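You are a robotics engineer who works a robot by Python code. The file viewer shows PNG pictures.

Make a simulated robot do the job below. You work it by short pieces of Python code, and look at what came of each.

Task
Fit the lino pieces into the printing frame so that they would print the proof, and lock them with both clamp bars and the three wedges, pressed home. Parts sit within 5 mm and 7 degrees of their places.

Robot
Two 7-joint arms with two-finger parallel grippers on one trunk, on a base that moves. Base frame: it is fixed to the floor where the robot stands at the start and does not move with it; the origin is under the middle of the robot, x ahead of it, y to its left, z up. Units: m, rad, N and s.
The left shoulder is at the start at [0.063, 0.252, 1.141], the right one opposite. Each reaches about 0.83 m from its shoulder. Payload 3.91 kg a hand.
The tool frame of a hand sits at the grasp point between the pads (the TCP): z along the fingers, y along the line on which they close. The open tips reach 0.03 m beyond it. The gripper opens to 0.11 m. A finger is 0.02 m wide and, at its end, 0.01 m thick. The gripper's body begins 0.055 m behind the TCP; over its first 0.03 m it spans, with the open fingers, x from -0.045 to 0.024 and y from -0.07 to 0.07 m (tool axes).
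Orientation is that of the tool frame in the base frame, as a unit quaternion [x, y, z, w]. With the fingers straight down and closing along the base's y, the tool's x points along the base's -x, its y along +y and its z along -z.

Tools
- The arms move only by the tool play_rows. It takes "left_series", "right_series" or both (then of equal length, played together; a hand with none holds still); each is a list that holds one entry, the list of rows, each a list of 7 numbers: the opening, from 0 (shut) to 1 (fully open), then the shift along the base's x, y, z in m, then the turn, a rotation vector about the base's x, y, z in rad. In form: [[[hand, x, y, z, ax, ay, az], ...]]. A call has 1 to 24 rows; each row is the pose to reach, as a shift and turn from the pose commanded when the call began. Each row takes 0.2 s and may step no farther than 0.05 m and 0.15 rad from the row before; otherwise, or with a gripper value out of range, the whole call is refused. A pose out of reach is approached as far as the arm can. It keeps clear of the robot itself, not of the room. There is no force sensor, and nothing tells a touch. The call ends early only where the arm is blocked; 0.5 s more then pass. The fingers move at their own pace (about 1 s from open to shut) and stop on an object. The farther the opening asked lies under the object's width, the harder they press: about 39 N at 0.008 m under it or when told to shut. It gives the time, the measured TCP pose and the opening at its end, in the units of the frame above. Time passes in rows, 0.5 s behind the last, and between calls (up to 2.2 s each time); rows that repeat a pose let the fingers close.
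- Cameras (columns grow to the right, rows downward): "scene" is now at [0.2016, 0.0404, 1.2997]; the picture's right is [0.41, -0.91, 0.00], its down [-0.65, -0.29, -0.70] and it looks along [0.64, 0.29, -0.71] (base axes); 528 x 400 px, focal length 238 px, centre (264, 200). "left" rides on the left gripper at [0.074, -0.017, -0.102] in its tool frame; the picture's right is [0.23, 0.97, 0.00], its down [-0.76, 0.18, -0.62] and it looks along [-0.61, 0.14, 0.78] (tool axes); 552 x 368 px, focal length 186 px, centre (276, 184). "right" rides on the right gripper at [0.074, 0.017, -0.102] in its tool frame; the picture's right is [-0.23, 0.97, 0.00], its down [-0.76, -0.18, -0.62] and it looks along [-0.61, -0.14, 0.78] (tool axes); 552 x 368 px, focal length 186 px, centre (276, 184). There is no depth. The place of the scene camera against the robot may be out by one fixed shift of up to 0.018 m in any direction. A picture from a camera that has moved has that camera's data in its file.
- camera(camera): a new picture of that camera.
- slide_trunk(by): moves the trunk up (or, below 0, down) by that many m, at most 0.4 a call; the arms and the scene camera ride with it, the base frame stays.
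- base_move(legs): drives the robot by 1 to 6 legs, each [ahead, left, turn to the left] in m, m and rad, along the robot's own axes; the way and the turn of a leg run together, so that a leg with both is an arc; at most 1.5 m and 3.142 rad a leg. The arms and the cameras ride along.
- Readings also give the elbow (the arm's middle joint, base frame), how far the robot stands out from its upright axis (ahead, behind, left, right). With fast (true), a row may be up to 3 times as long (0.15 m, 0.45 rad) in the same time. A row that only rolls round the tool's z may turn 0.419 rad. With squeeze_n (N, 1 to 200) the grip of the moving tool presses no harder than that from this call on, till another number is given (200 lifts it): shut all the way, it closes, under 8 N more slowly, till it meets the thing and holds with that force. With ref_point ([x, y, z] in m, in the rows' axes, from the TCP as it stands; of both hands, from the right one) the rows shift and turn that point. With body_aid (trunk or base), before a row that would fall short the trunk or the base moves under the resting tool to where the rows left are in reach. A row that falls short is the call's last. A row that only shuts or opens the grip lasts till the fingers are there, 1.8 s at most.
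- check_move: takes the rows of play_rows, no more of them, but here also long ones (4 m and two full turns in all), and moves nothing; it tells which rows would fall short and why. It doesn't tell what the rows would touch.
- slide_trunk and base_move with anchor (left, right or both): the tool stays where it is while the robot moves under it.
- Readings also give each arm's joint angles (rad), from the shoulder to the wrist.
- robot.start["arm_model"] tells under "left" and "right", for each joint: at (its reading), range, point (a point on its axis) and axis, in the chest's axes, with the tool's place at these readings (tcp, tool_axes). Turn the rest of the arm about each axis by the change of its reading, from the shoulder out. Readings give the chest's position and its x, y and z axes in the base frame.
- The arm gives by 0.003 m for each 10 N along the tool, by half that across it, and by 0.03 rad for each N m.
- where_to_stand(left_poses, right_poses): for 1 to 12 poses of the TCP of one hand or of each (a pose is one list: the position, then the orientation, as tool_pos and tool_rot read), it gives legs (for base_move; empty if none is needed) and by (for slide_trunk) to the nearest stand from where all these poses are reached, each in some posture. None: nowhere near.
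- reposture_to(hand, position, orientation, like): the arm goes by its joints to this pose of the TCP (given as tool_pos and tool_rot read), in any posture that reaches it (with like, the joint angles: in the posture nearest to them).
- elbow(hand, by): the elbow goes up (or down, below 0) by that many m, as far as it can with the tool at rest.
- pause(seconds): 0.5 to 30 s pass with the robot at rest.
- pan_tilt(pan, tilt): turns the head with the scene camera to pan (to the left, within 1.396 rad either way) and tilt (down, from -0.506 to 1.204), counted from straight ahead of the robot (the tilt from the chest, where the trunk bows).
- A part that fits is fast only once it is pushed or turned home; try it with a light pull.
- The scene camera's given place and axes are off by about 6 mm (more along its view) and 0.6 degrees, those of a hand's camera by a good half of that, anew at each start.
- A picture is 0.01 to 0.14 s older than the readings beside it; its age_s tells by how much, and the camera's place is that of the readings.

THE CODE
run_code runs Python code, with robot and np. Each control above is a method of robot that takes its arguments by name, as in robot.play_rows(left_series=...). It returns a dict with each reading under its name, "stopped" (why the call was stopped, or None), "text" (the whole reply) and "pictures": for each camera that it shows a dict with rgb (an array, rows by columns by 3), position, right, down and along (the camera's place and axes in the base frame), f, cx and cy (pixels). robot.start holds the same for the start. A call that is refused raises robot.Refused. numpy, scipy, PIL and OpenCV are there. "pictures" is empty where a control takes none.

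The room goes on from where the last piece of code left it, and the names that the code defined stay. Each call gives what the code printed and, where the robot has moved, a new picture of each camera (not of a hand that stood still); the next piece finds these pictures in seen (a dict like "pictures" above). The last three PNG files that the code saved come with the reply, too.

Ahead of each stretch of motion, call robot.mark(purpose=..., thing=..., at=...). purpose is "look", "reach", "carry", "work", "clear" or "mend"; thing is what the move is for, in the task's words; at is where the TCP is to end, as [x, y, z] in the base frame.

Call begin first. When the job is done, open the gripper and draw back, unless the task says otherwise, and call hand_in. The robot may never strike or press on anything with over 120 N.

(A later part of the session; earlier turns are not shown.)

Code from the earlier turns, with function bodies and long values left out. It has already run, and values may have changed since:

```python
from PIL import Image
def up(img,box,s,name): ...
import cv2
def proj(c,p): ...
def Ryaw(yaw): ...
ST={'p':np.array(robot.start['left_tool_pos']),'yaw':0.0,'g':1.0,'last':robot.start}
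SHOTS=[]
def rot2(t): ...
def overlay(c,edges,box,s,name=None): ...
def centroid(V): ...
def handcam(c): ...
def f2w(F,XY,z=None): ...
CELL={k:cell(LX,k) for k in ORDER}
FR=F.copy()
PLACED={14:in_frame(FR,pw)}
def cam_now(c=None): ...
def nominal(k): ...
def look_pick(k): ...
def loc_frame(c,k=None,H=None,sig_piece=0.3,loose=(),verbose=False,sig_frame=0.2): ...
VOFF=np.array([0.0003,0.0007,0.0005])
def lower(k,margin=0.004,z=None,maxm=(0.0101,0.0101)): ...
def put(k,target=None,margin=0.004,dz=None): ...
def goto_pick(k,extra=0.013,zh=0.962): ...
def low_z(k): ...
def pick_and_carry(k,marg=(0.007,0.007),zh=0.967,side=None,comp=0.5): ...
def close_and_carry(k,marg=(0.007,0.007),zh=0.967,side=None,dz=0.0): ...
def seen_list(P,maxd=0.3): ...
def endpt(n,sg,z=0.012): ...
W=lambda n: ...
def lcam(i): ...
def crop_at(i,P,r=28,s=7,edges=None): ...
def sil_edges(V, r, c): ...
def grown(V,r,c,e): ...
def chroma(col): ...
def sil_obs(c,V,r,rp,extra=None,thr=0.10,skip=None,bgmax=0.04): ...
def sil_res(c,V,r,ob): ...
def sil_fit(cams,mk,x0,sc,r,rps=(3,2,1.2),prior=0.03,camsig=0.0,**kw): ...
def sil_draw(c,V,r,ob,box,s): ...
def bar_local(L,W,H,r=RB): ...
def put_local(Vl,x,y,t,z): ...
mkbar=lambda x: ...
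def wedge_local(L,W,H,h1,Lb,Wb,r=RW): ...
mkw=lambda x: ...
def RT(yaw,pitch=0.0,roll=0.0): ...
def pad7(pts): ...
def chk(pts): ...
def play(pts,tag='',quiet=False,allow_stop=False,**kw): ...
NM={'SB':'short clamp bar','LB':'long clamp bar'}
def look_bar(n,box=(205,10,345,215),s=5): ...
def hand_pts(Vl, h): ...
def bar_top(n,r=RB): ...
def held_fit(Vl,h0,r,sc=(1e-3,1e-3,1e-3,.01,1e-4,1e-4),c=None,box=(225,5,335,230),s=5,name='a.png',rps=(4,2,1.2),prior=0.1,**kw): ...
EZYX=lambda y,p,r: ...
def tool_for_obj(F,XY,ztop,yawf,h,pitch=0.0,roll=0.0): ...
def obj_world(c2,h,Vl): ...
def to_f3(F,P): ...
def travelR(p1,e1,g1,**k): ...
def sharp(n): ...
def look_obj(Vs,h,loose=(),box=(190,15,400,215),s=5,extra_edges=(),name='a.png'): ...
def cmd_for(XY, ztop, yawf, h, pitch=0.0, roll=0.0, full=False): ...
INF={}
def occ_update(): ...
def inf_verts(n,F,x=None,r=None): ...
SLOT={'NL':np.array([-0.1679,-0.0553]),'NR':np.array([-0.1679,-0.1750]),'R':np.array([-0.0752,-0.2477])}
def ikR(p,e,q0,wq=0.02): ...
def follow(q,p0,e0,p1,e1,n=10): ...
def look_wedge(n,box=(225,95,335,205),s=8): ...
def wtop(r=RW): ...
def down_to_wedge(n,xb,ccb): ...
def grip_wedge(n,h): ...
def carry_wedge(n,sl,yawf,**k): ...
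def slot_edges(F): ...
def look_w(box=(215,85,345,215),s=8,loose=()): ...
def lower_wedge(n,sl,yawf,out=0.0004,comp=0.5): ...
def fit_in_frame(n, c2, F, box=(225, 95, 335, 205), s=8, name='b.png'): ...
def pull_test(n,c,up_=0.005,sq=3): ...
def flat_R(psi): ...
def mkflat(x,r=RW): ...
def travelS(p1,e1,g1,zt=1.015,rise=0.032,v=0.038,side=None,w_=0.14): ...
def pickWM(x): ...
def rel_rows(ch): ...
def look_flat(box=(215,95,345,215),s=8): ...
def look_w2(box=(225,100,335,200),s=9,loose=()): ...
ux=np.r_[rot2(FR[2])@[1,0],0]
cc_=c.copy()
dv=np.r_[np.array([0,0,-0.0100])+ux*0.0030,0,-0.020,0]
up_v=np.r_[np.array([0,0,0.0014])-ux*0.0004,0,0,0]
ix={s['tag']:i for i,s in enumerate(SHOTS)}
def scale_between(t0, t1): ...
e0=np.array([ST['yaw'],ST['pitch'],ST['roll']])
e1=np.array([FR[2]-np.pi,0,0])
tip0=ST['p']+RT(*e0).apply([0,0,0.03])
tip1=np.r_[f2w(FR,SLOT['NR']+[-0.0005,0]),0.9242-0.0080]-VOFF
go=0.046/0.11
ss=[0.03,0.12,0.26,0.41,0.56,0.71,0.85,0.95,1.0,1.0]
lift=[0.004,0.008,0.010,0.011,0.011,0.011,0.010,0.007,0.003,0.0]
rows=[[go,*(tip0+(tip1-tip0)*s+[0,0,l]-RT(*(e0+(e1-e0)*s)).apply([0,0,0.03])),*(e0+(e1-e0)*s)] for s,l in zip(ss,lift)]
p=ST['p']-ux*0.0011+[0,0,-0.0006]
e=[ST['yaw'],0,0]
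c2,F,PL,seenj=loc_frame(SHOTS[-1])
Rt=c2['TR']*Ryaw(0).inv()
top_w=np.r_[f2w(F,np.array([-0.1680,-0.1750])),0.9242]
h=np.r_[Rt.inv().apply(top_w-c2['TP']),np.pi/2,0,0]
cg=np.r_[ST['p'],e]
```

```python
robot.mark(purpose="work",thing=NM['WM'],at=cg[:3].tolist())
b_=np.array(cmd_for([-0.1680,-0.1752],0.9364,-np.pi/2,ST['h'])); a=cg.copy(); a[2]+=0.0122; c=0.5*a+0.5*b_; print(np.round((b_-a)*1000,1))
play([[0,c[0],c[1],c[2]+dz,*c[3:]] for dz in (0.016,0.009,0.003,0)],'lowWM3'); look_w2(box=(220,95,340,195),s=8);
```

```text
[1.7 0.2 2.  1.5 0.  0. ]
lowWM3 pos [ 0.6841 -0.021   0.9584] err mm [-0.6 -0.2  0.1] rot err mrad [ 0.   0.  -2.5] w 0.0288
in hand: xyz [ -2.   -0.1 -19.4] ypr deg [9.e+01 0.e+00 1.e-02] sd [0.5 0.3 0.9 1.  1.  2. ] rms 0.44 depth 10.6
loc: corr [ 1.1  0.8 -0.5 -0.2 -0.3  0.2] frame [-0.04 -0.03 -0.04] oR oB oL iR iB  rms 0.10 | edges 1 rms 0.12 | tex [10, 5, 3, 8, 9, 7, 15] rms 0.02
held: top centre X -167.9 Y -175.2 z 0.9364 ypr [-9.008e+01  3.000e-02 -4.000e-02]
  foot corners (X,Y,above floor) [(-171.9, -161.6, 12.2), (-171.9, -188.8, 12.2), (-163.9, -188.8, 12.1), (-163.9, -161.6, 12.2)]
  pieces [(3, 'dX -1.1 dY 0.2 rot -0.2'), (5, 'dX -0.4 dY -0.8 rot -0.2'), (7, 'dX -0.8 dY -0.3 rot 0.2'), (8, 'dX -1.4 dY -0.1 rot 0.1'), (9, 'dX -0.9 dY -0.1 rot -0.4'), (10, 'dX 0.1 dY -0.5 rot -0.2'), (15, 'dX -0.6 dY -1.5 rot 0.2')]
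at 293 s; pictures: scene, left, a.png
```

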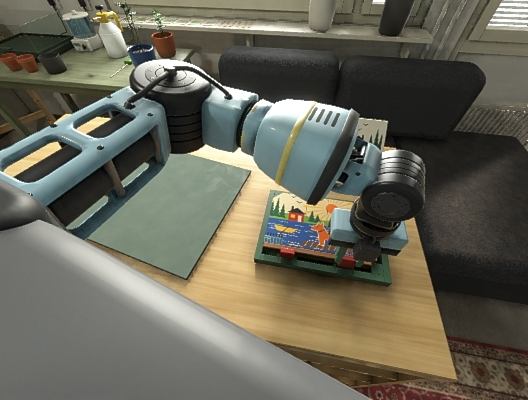

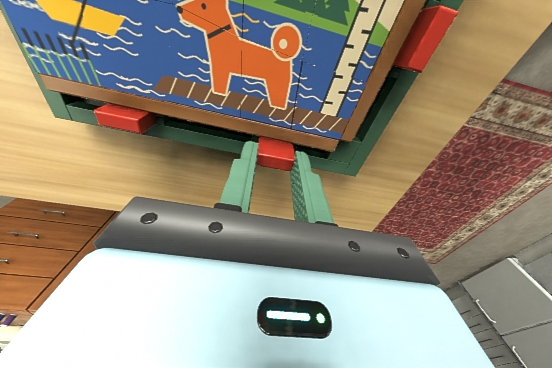

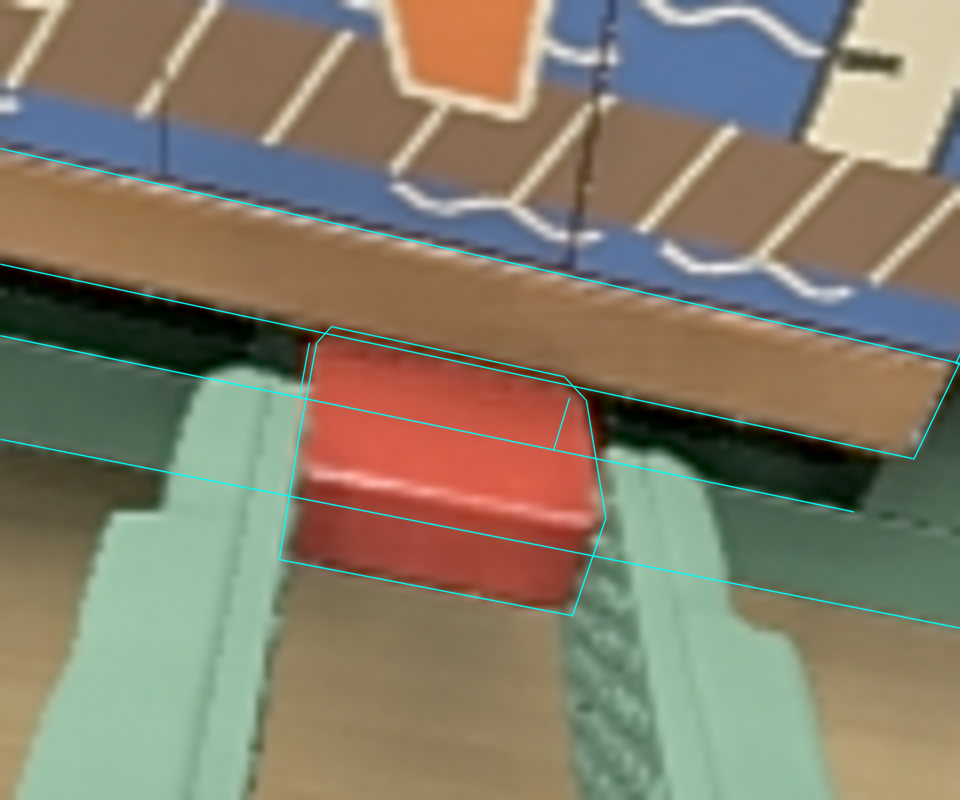

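```python
c=np.array(cmd_for([-0.1680,-0.1751],0.9242,-np.pi/2,ST['h']))
play([[0,c[0],c[1],c[2]+dz,*c[3:]] for dz in (0.008,0.004,0.0)],'inWM3')
assert SHOTS[-1]['tp'][2]-c[2]<0.0035
play([[0,c[0],c[1],c[2]-dz,*c[3:]] for dz in (0.003,0.006,0.009,0.011)],'pressWM3'); look_w2(box=(220,95,340,195),s=8);
```

```text
inWM3 pos [ 0.6834 -0.0208  0.9473] err mm [-1.2 -0.   1.1] rot err mrad [ 1.7  2.2 -3.8] w 0.0288
pressWM3 pos [ 0.6823 -0.02    0.9449] err mm [-2.3  0.8  9.7] rot err mrad [-2.2  1.7 -3.8] w 0.0288
in hand: xyz [ -0.    0.4 -22.4] ypr deg [90.  0.  0.] sd [0.4 0.6 0.6 1.  1.  2. ] rms 0.26 depth 7.6
loc: corr [ 2.1  0.3 -0.3 -0.7  0.  -0.7] frame [-0.06 -0.01 -0.01] oR oB iR iB  rms 0.15 | edges 0 rms 0.00 | tex [10, 5, 3, 8, 9, 7, 15] rms 0.02
held: top centre X -167.9 Y -174.8 z 0.9229 ypr [-90.11  -0.11  -0.13]
  foot corners (X,Y,above floor) [(-171.9, -161.2, -1.3), (-172.0, -188.4, -1.2), (-164.0, -188.4, -1.2), (-163.9, -161.2, -1.3)]
  pieces [(3, 'dX -1.1 dY 0.2 rot -0.2'), (5, 'dX -0.4 dY -0.8 rot -0.2'), (7, 'dX -0.8 dY -0.3 rot 0.3'), (8, 'dX -1.4 dY -0.0 rot 0.1'), (9, 'dX -0.9 dY -0.1 rot -0.4'), (10, 'dX 0.1 dY -0.5 rot -0.2'), (15, 'dX -0.7 dY -1.6 rot 0.1')]
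at 295 s; pictures: scene, left, a.png
```

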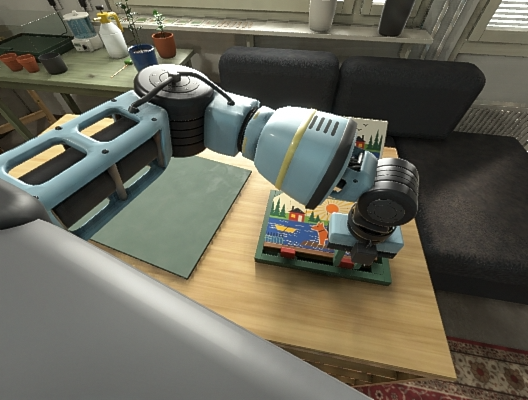

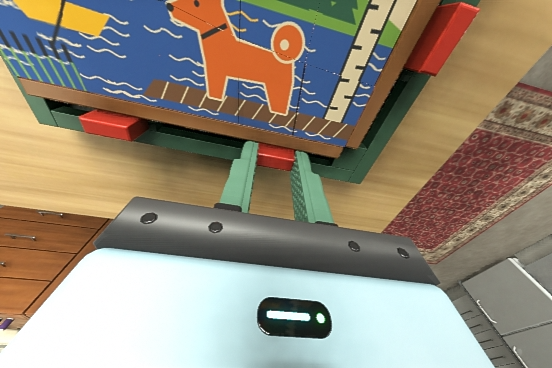

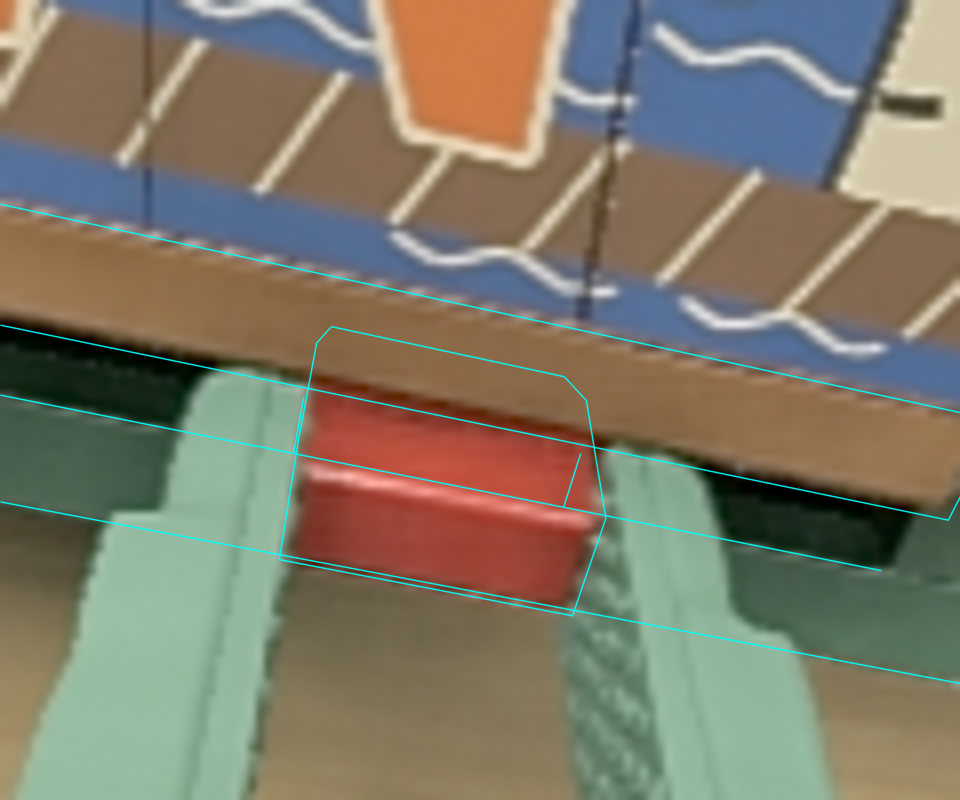

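```python
play([[0,c[0],c[1],c[2]+dz,*c[3:]] for dz in (-0.006,-0.0015,0.0003,0.0015)],'pullWM3'); look_w2(box=(220,95,340,195),s=8);
for s in SHOTS[-3:]: print(s['tag'],'z %.4f cmd %.4f'%(cam_now(s)['TP'][2],s['cp'][2]))
Image.fromarray(np.hstack([overlay(handcam(SHOTS[i]),[],(245,105,315,180),6) for i in (-3,-2,-1)])).save('b.png')
```

```text
pullWM3 pos [ 0.6823 -0.0199  0.9449] err mm [-2.3  0.9 -2.8] rot err mrad [-2.2  1.7 -3.8] w 0.0288
in hand: xyz [ -0.    0.3 -22.4] ypr deg [90.  0.  0.] sd [0.4 0.6 0.5 1.  1.  2. ] rms 0.25 depth 7.6
loc: corr [ 2.   0.2 -0.2 -0.7 -0.2 -0.3] frame [-0.06 -0.01 -0.03] oR oB iR iB  rms 0.12 | edges 0 rms 0.00 | tex [10, 5, 3, 8, 9, 7, 15] rms 0.02
held: top centre X -167.9 Y -174.8 z 0.9230 ypr [-90.08  -0.13  -0.13]
  foot corners (X,Y,above floor) [(-171.9, -161.2, -1.3), (-172.0, -188.4, -1.2), (-164.0, -188.4, -1.2), (-163.9, -161.2, -1.3)]
  pieces [(3, 'dX -1.1 dY 0.2 rot -0.1'), (5, 'dX -0.4 dY -0.8 rot -0.2'), (7, 'dX -0.8 dY -0.3 rot 0.3'), (8, 'dX -1.4 dY -0.0 rot 0.1'), (9, 'dX -1.0 dY -0.1 rot -0.4'), (10, 'dX 0.1 dY -0.5 rot -0.1'), (15, 'dX -0.7 dY -1.7 rot 0.1')]
inWM3 z 0.9473 cmd 0.9462
pressWM3 z 0.9452 cmd 0.9352
pullWM3 z 0.9452 cmd 0.9477
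at 296 s; pictures: scene, a.png, b.png
```

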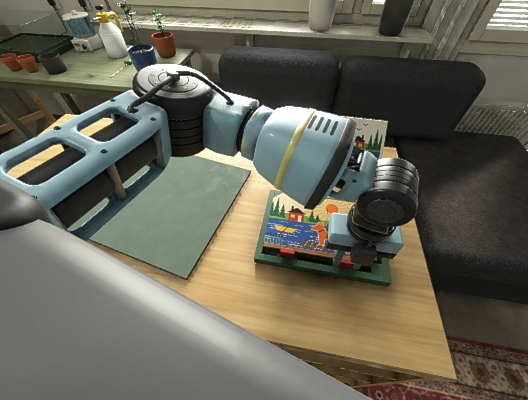

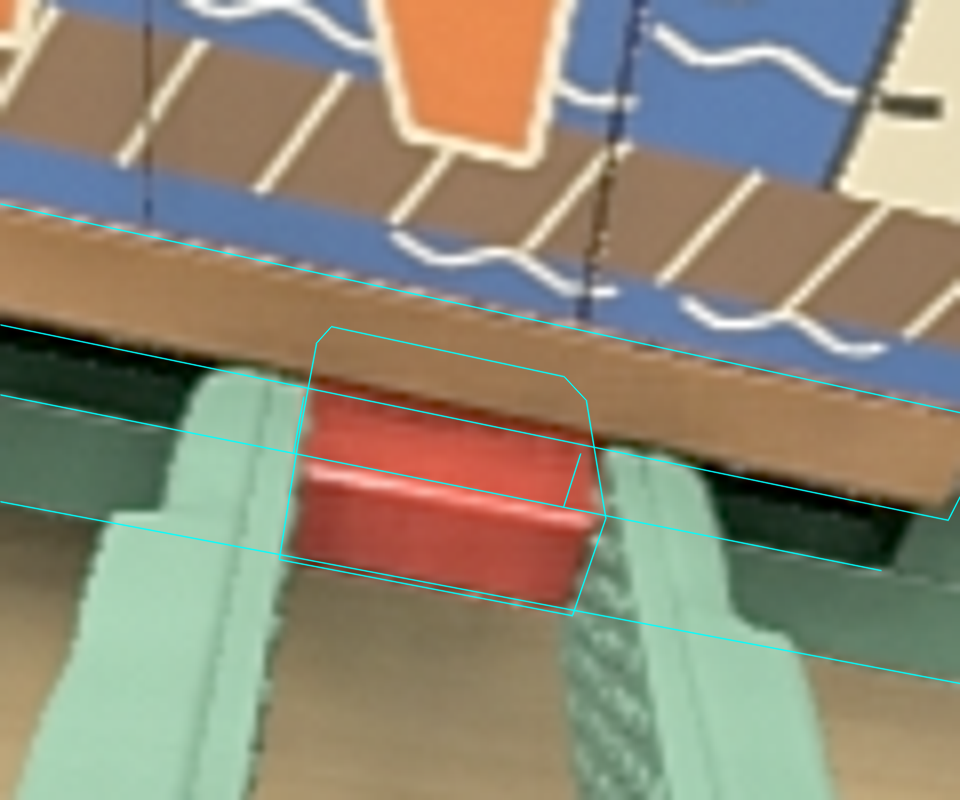

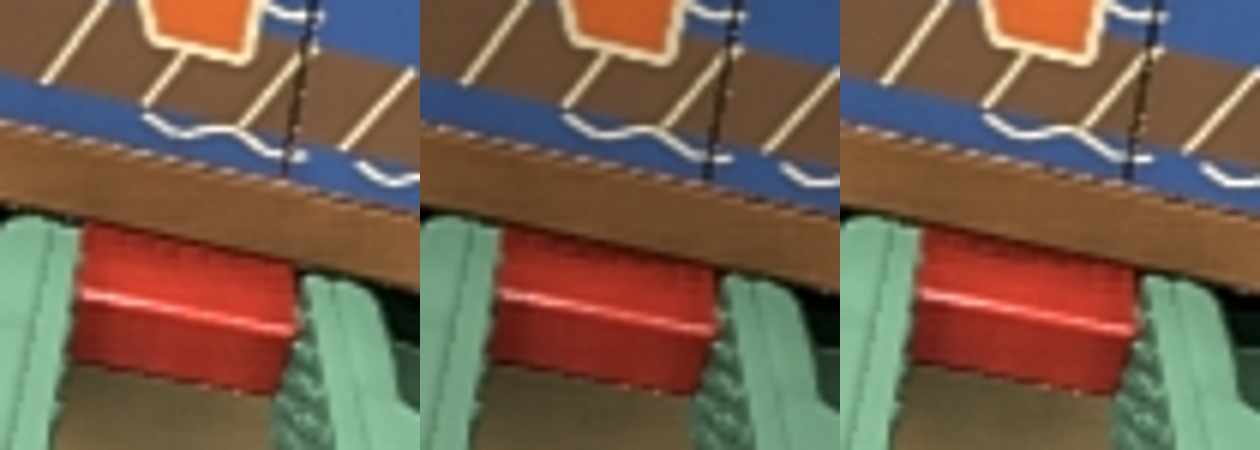

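```python
import io,contextlib
ix={s['tag']:i for i,s in enumerate(SHOTS)}
def head_height(tag,n):
    with contextlib.redirect_stdout(io.StringIO()): c2,F,PL,_=loc_frame(SHOTS[ix[tag]])
    x=INF[n]; zs=np.arange(0.919,0.932,0.0001); R_=c2['rgb'].astype(np.float32); out=[]
    # the bright line of the head's edge on the camera side, if the wedge keeps its place along the slot
    for z in zs:
        P=f2w(F,np.array([[-0.0147,y] for y in np.linspace(-0.004,0.003,15)])@rot2(x[2]).T+x[:2],z); uv=proj(c2,P).astype(np.float32)
        out.append(cv2.remap(R_,uv[None,:,0]-0.5,uv[None,:,1]-0.5,cv2.INTER_CUBIC)[0,:,1].mean())
    return round(float(zs[int(np.argmax(out))]),4),round(float(c2['TP'][2]),4)
for t in ('inWF','pressWF','easeWF','pullWF','relWF'): print(t,'head, hand:',head_height(t,'WF'))
```

```text
inWF head, hand: (0.9262, 0.9469)
pressWF head, hand: (0.924, 0.9461)
easeWF head, hand: (0.9235, 0.9439)
pullWF head, hand: (0.9235, 0.9495)
relWF head, hand: (0.924, 0.9513)
at 296 s; pictures: none, as the robot has not moved
```

```python
pend=np.array([0.68,0.36,1.05])
robot.mark(purpose="clear",thing=NM['WM'],at=pend.tolist())
play([[0.044/0.11,*ST['p'],ST['yaw'],0,0]],'relWM',quiet=True)
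INF['WM']=np.array([-0.1682,-0.1750,-np.pi/2,0]); occ_update()
rows=travelS(pend,[ST['yaw']+0.6,0,0],0.8,zt=1.05); print(chk(rows))
play(rows,'end')
sc=robot.camera(camera='scene')['pictures']['scene']
up(sc['rgb'],(240,100,410,300),6,'a.png'); up(SHOTS[-1]['rgb'],(0,0,552,260),2,'b.png')
```

```text
every row is in reach
end pos [0.6797 0.36   1.0493] err mm [-0.3  0.  -0.7] rot err mrad [-2.7  1.  -4.1] w 0.0877
at 300 s; pictures: scene, left, a.png, b.png
```

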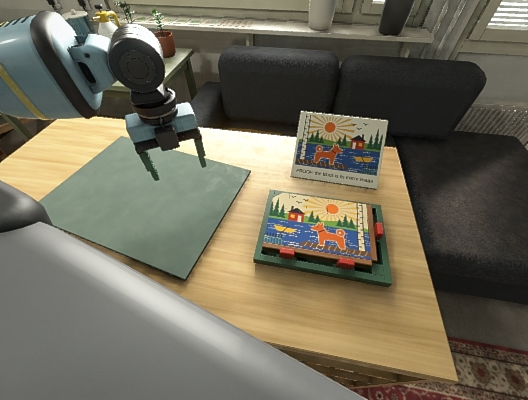

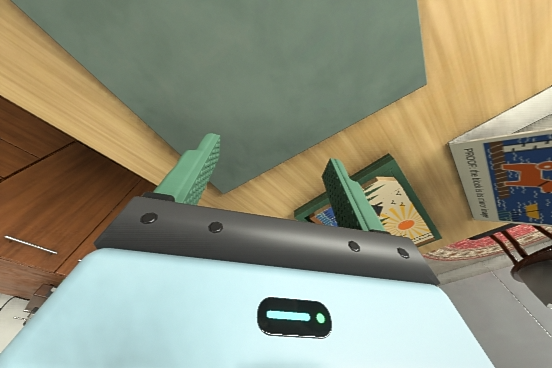

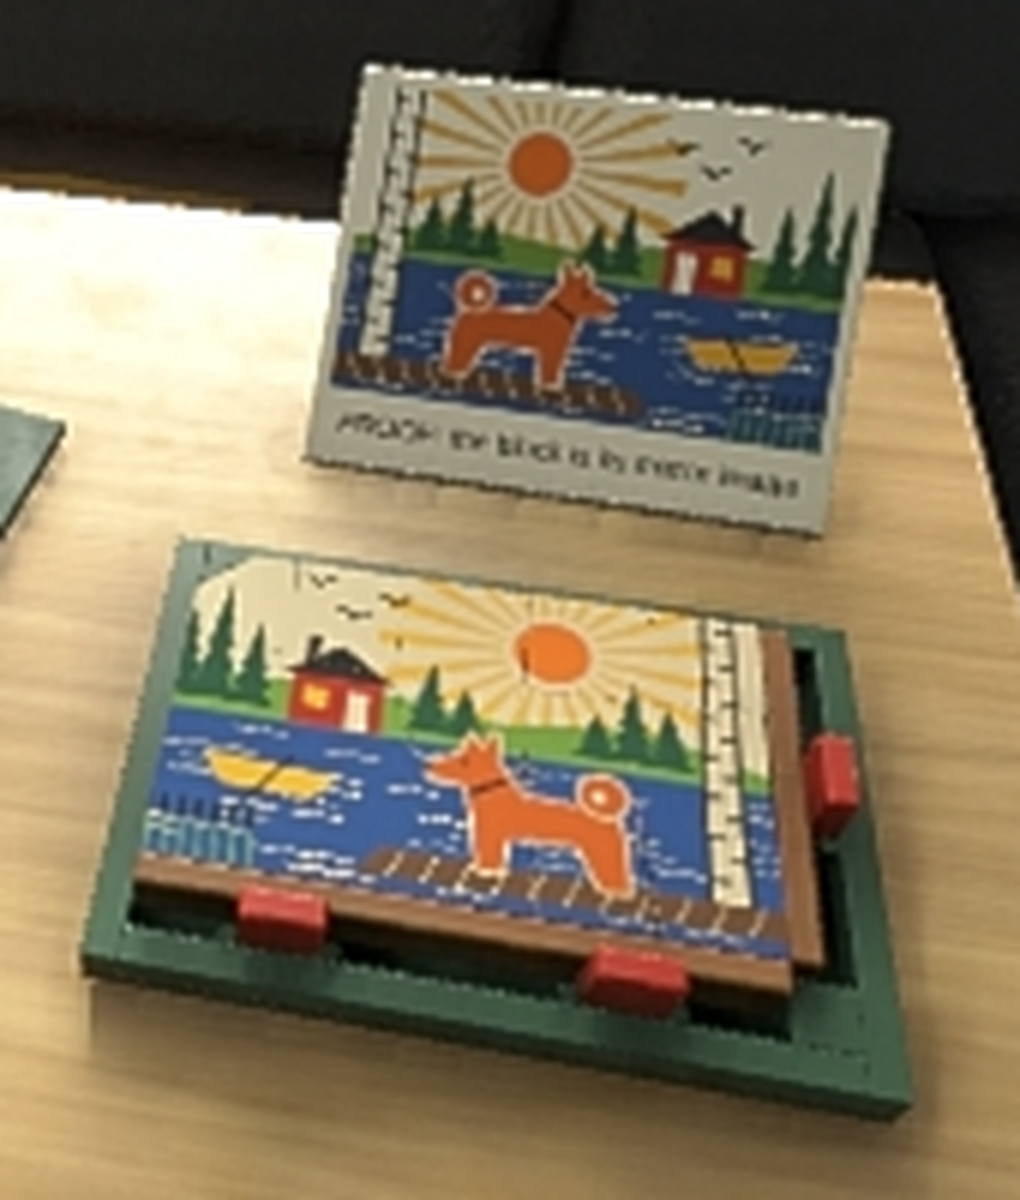

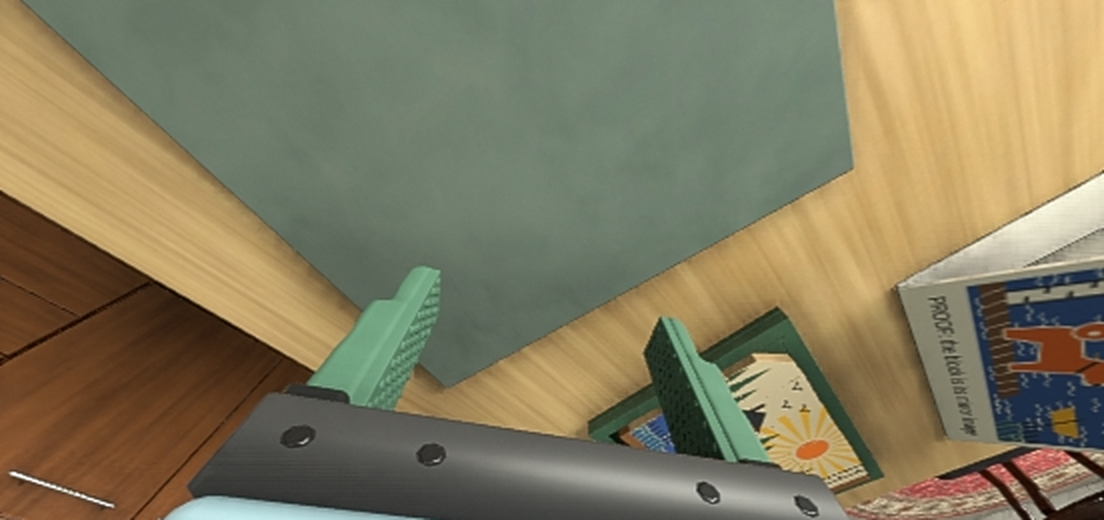

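```python
for j in sorted(PLACED):
    m=centroid(CELL[j]); d_=(rot2(PLACED[j][0])@m+PLACED[j][1]-m-nominal(j)[1])*1000
    print(j,'off its place %.1f mm, %.1f deg'%(np.linalg.norm(d_),np.degrees(PLACED[j][0])))
print(len(PLACED),{n:np.round(x[:2]*1000,1).tolist() for n,x in INF.items()})
```

```text
1 off its place 0.6 mm, 0.1 deg
2 off its place 0.2 mm, -1.5 deg
3 off its place 0.6 mm, -0.1 deg
4 off its place 0.2 mm, -1.0 deg
5 off its place 1.2 mm, -0.2 deg
6 off its place 0.7 mm, 0.2 deg
7 off its place 1.4 mm, 0.3 deg
8 off its place 0.8 mm, 0.1 deg
9 off its place 1.1 mm, -0.4 deg
10 off its place 1.4 mm, -0.1 deg
11 off its place 1.2 mm, -0.0 deg
12 off its place 0.5 mm, -0.3 deg
13 off its place 1.3 mm, -0.4 deg
14 off its place 1.2 mm, 0.3 deg
15 off its place 0.6 mm, 0.1 deg
15 {'SB': [-75.2, -234.4], 'LB': [-155.3, -114.6], 'WF': [-168.2, -55.0], 'WL': [-75.3, -248.2], 'WM': [-168.2, -175.0]}
at 300 s; pictures: none, as the robot has not moved
```

Request:
hand_in()

```text
Handed in.
```

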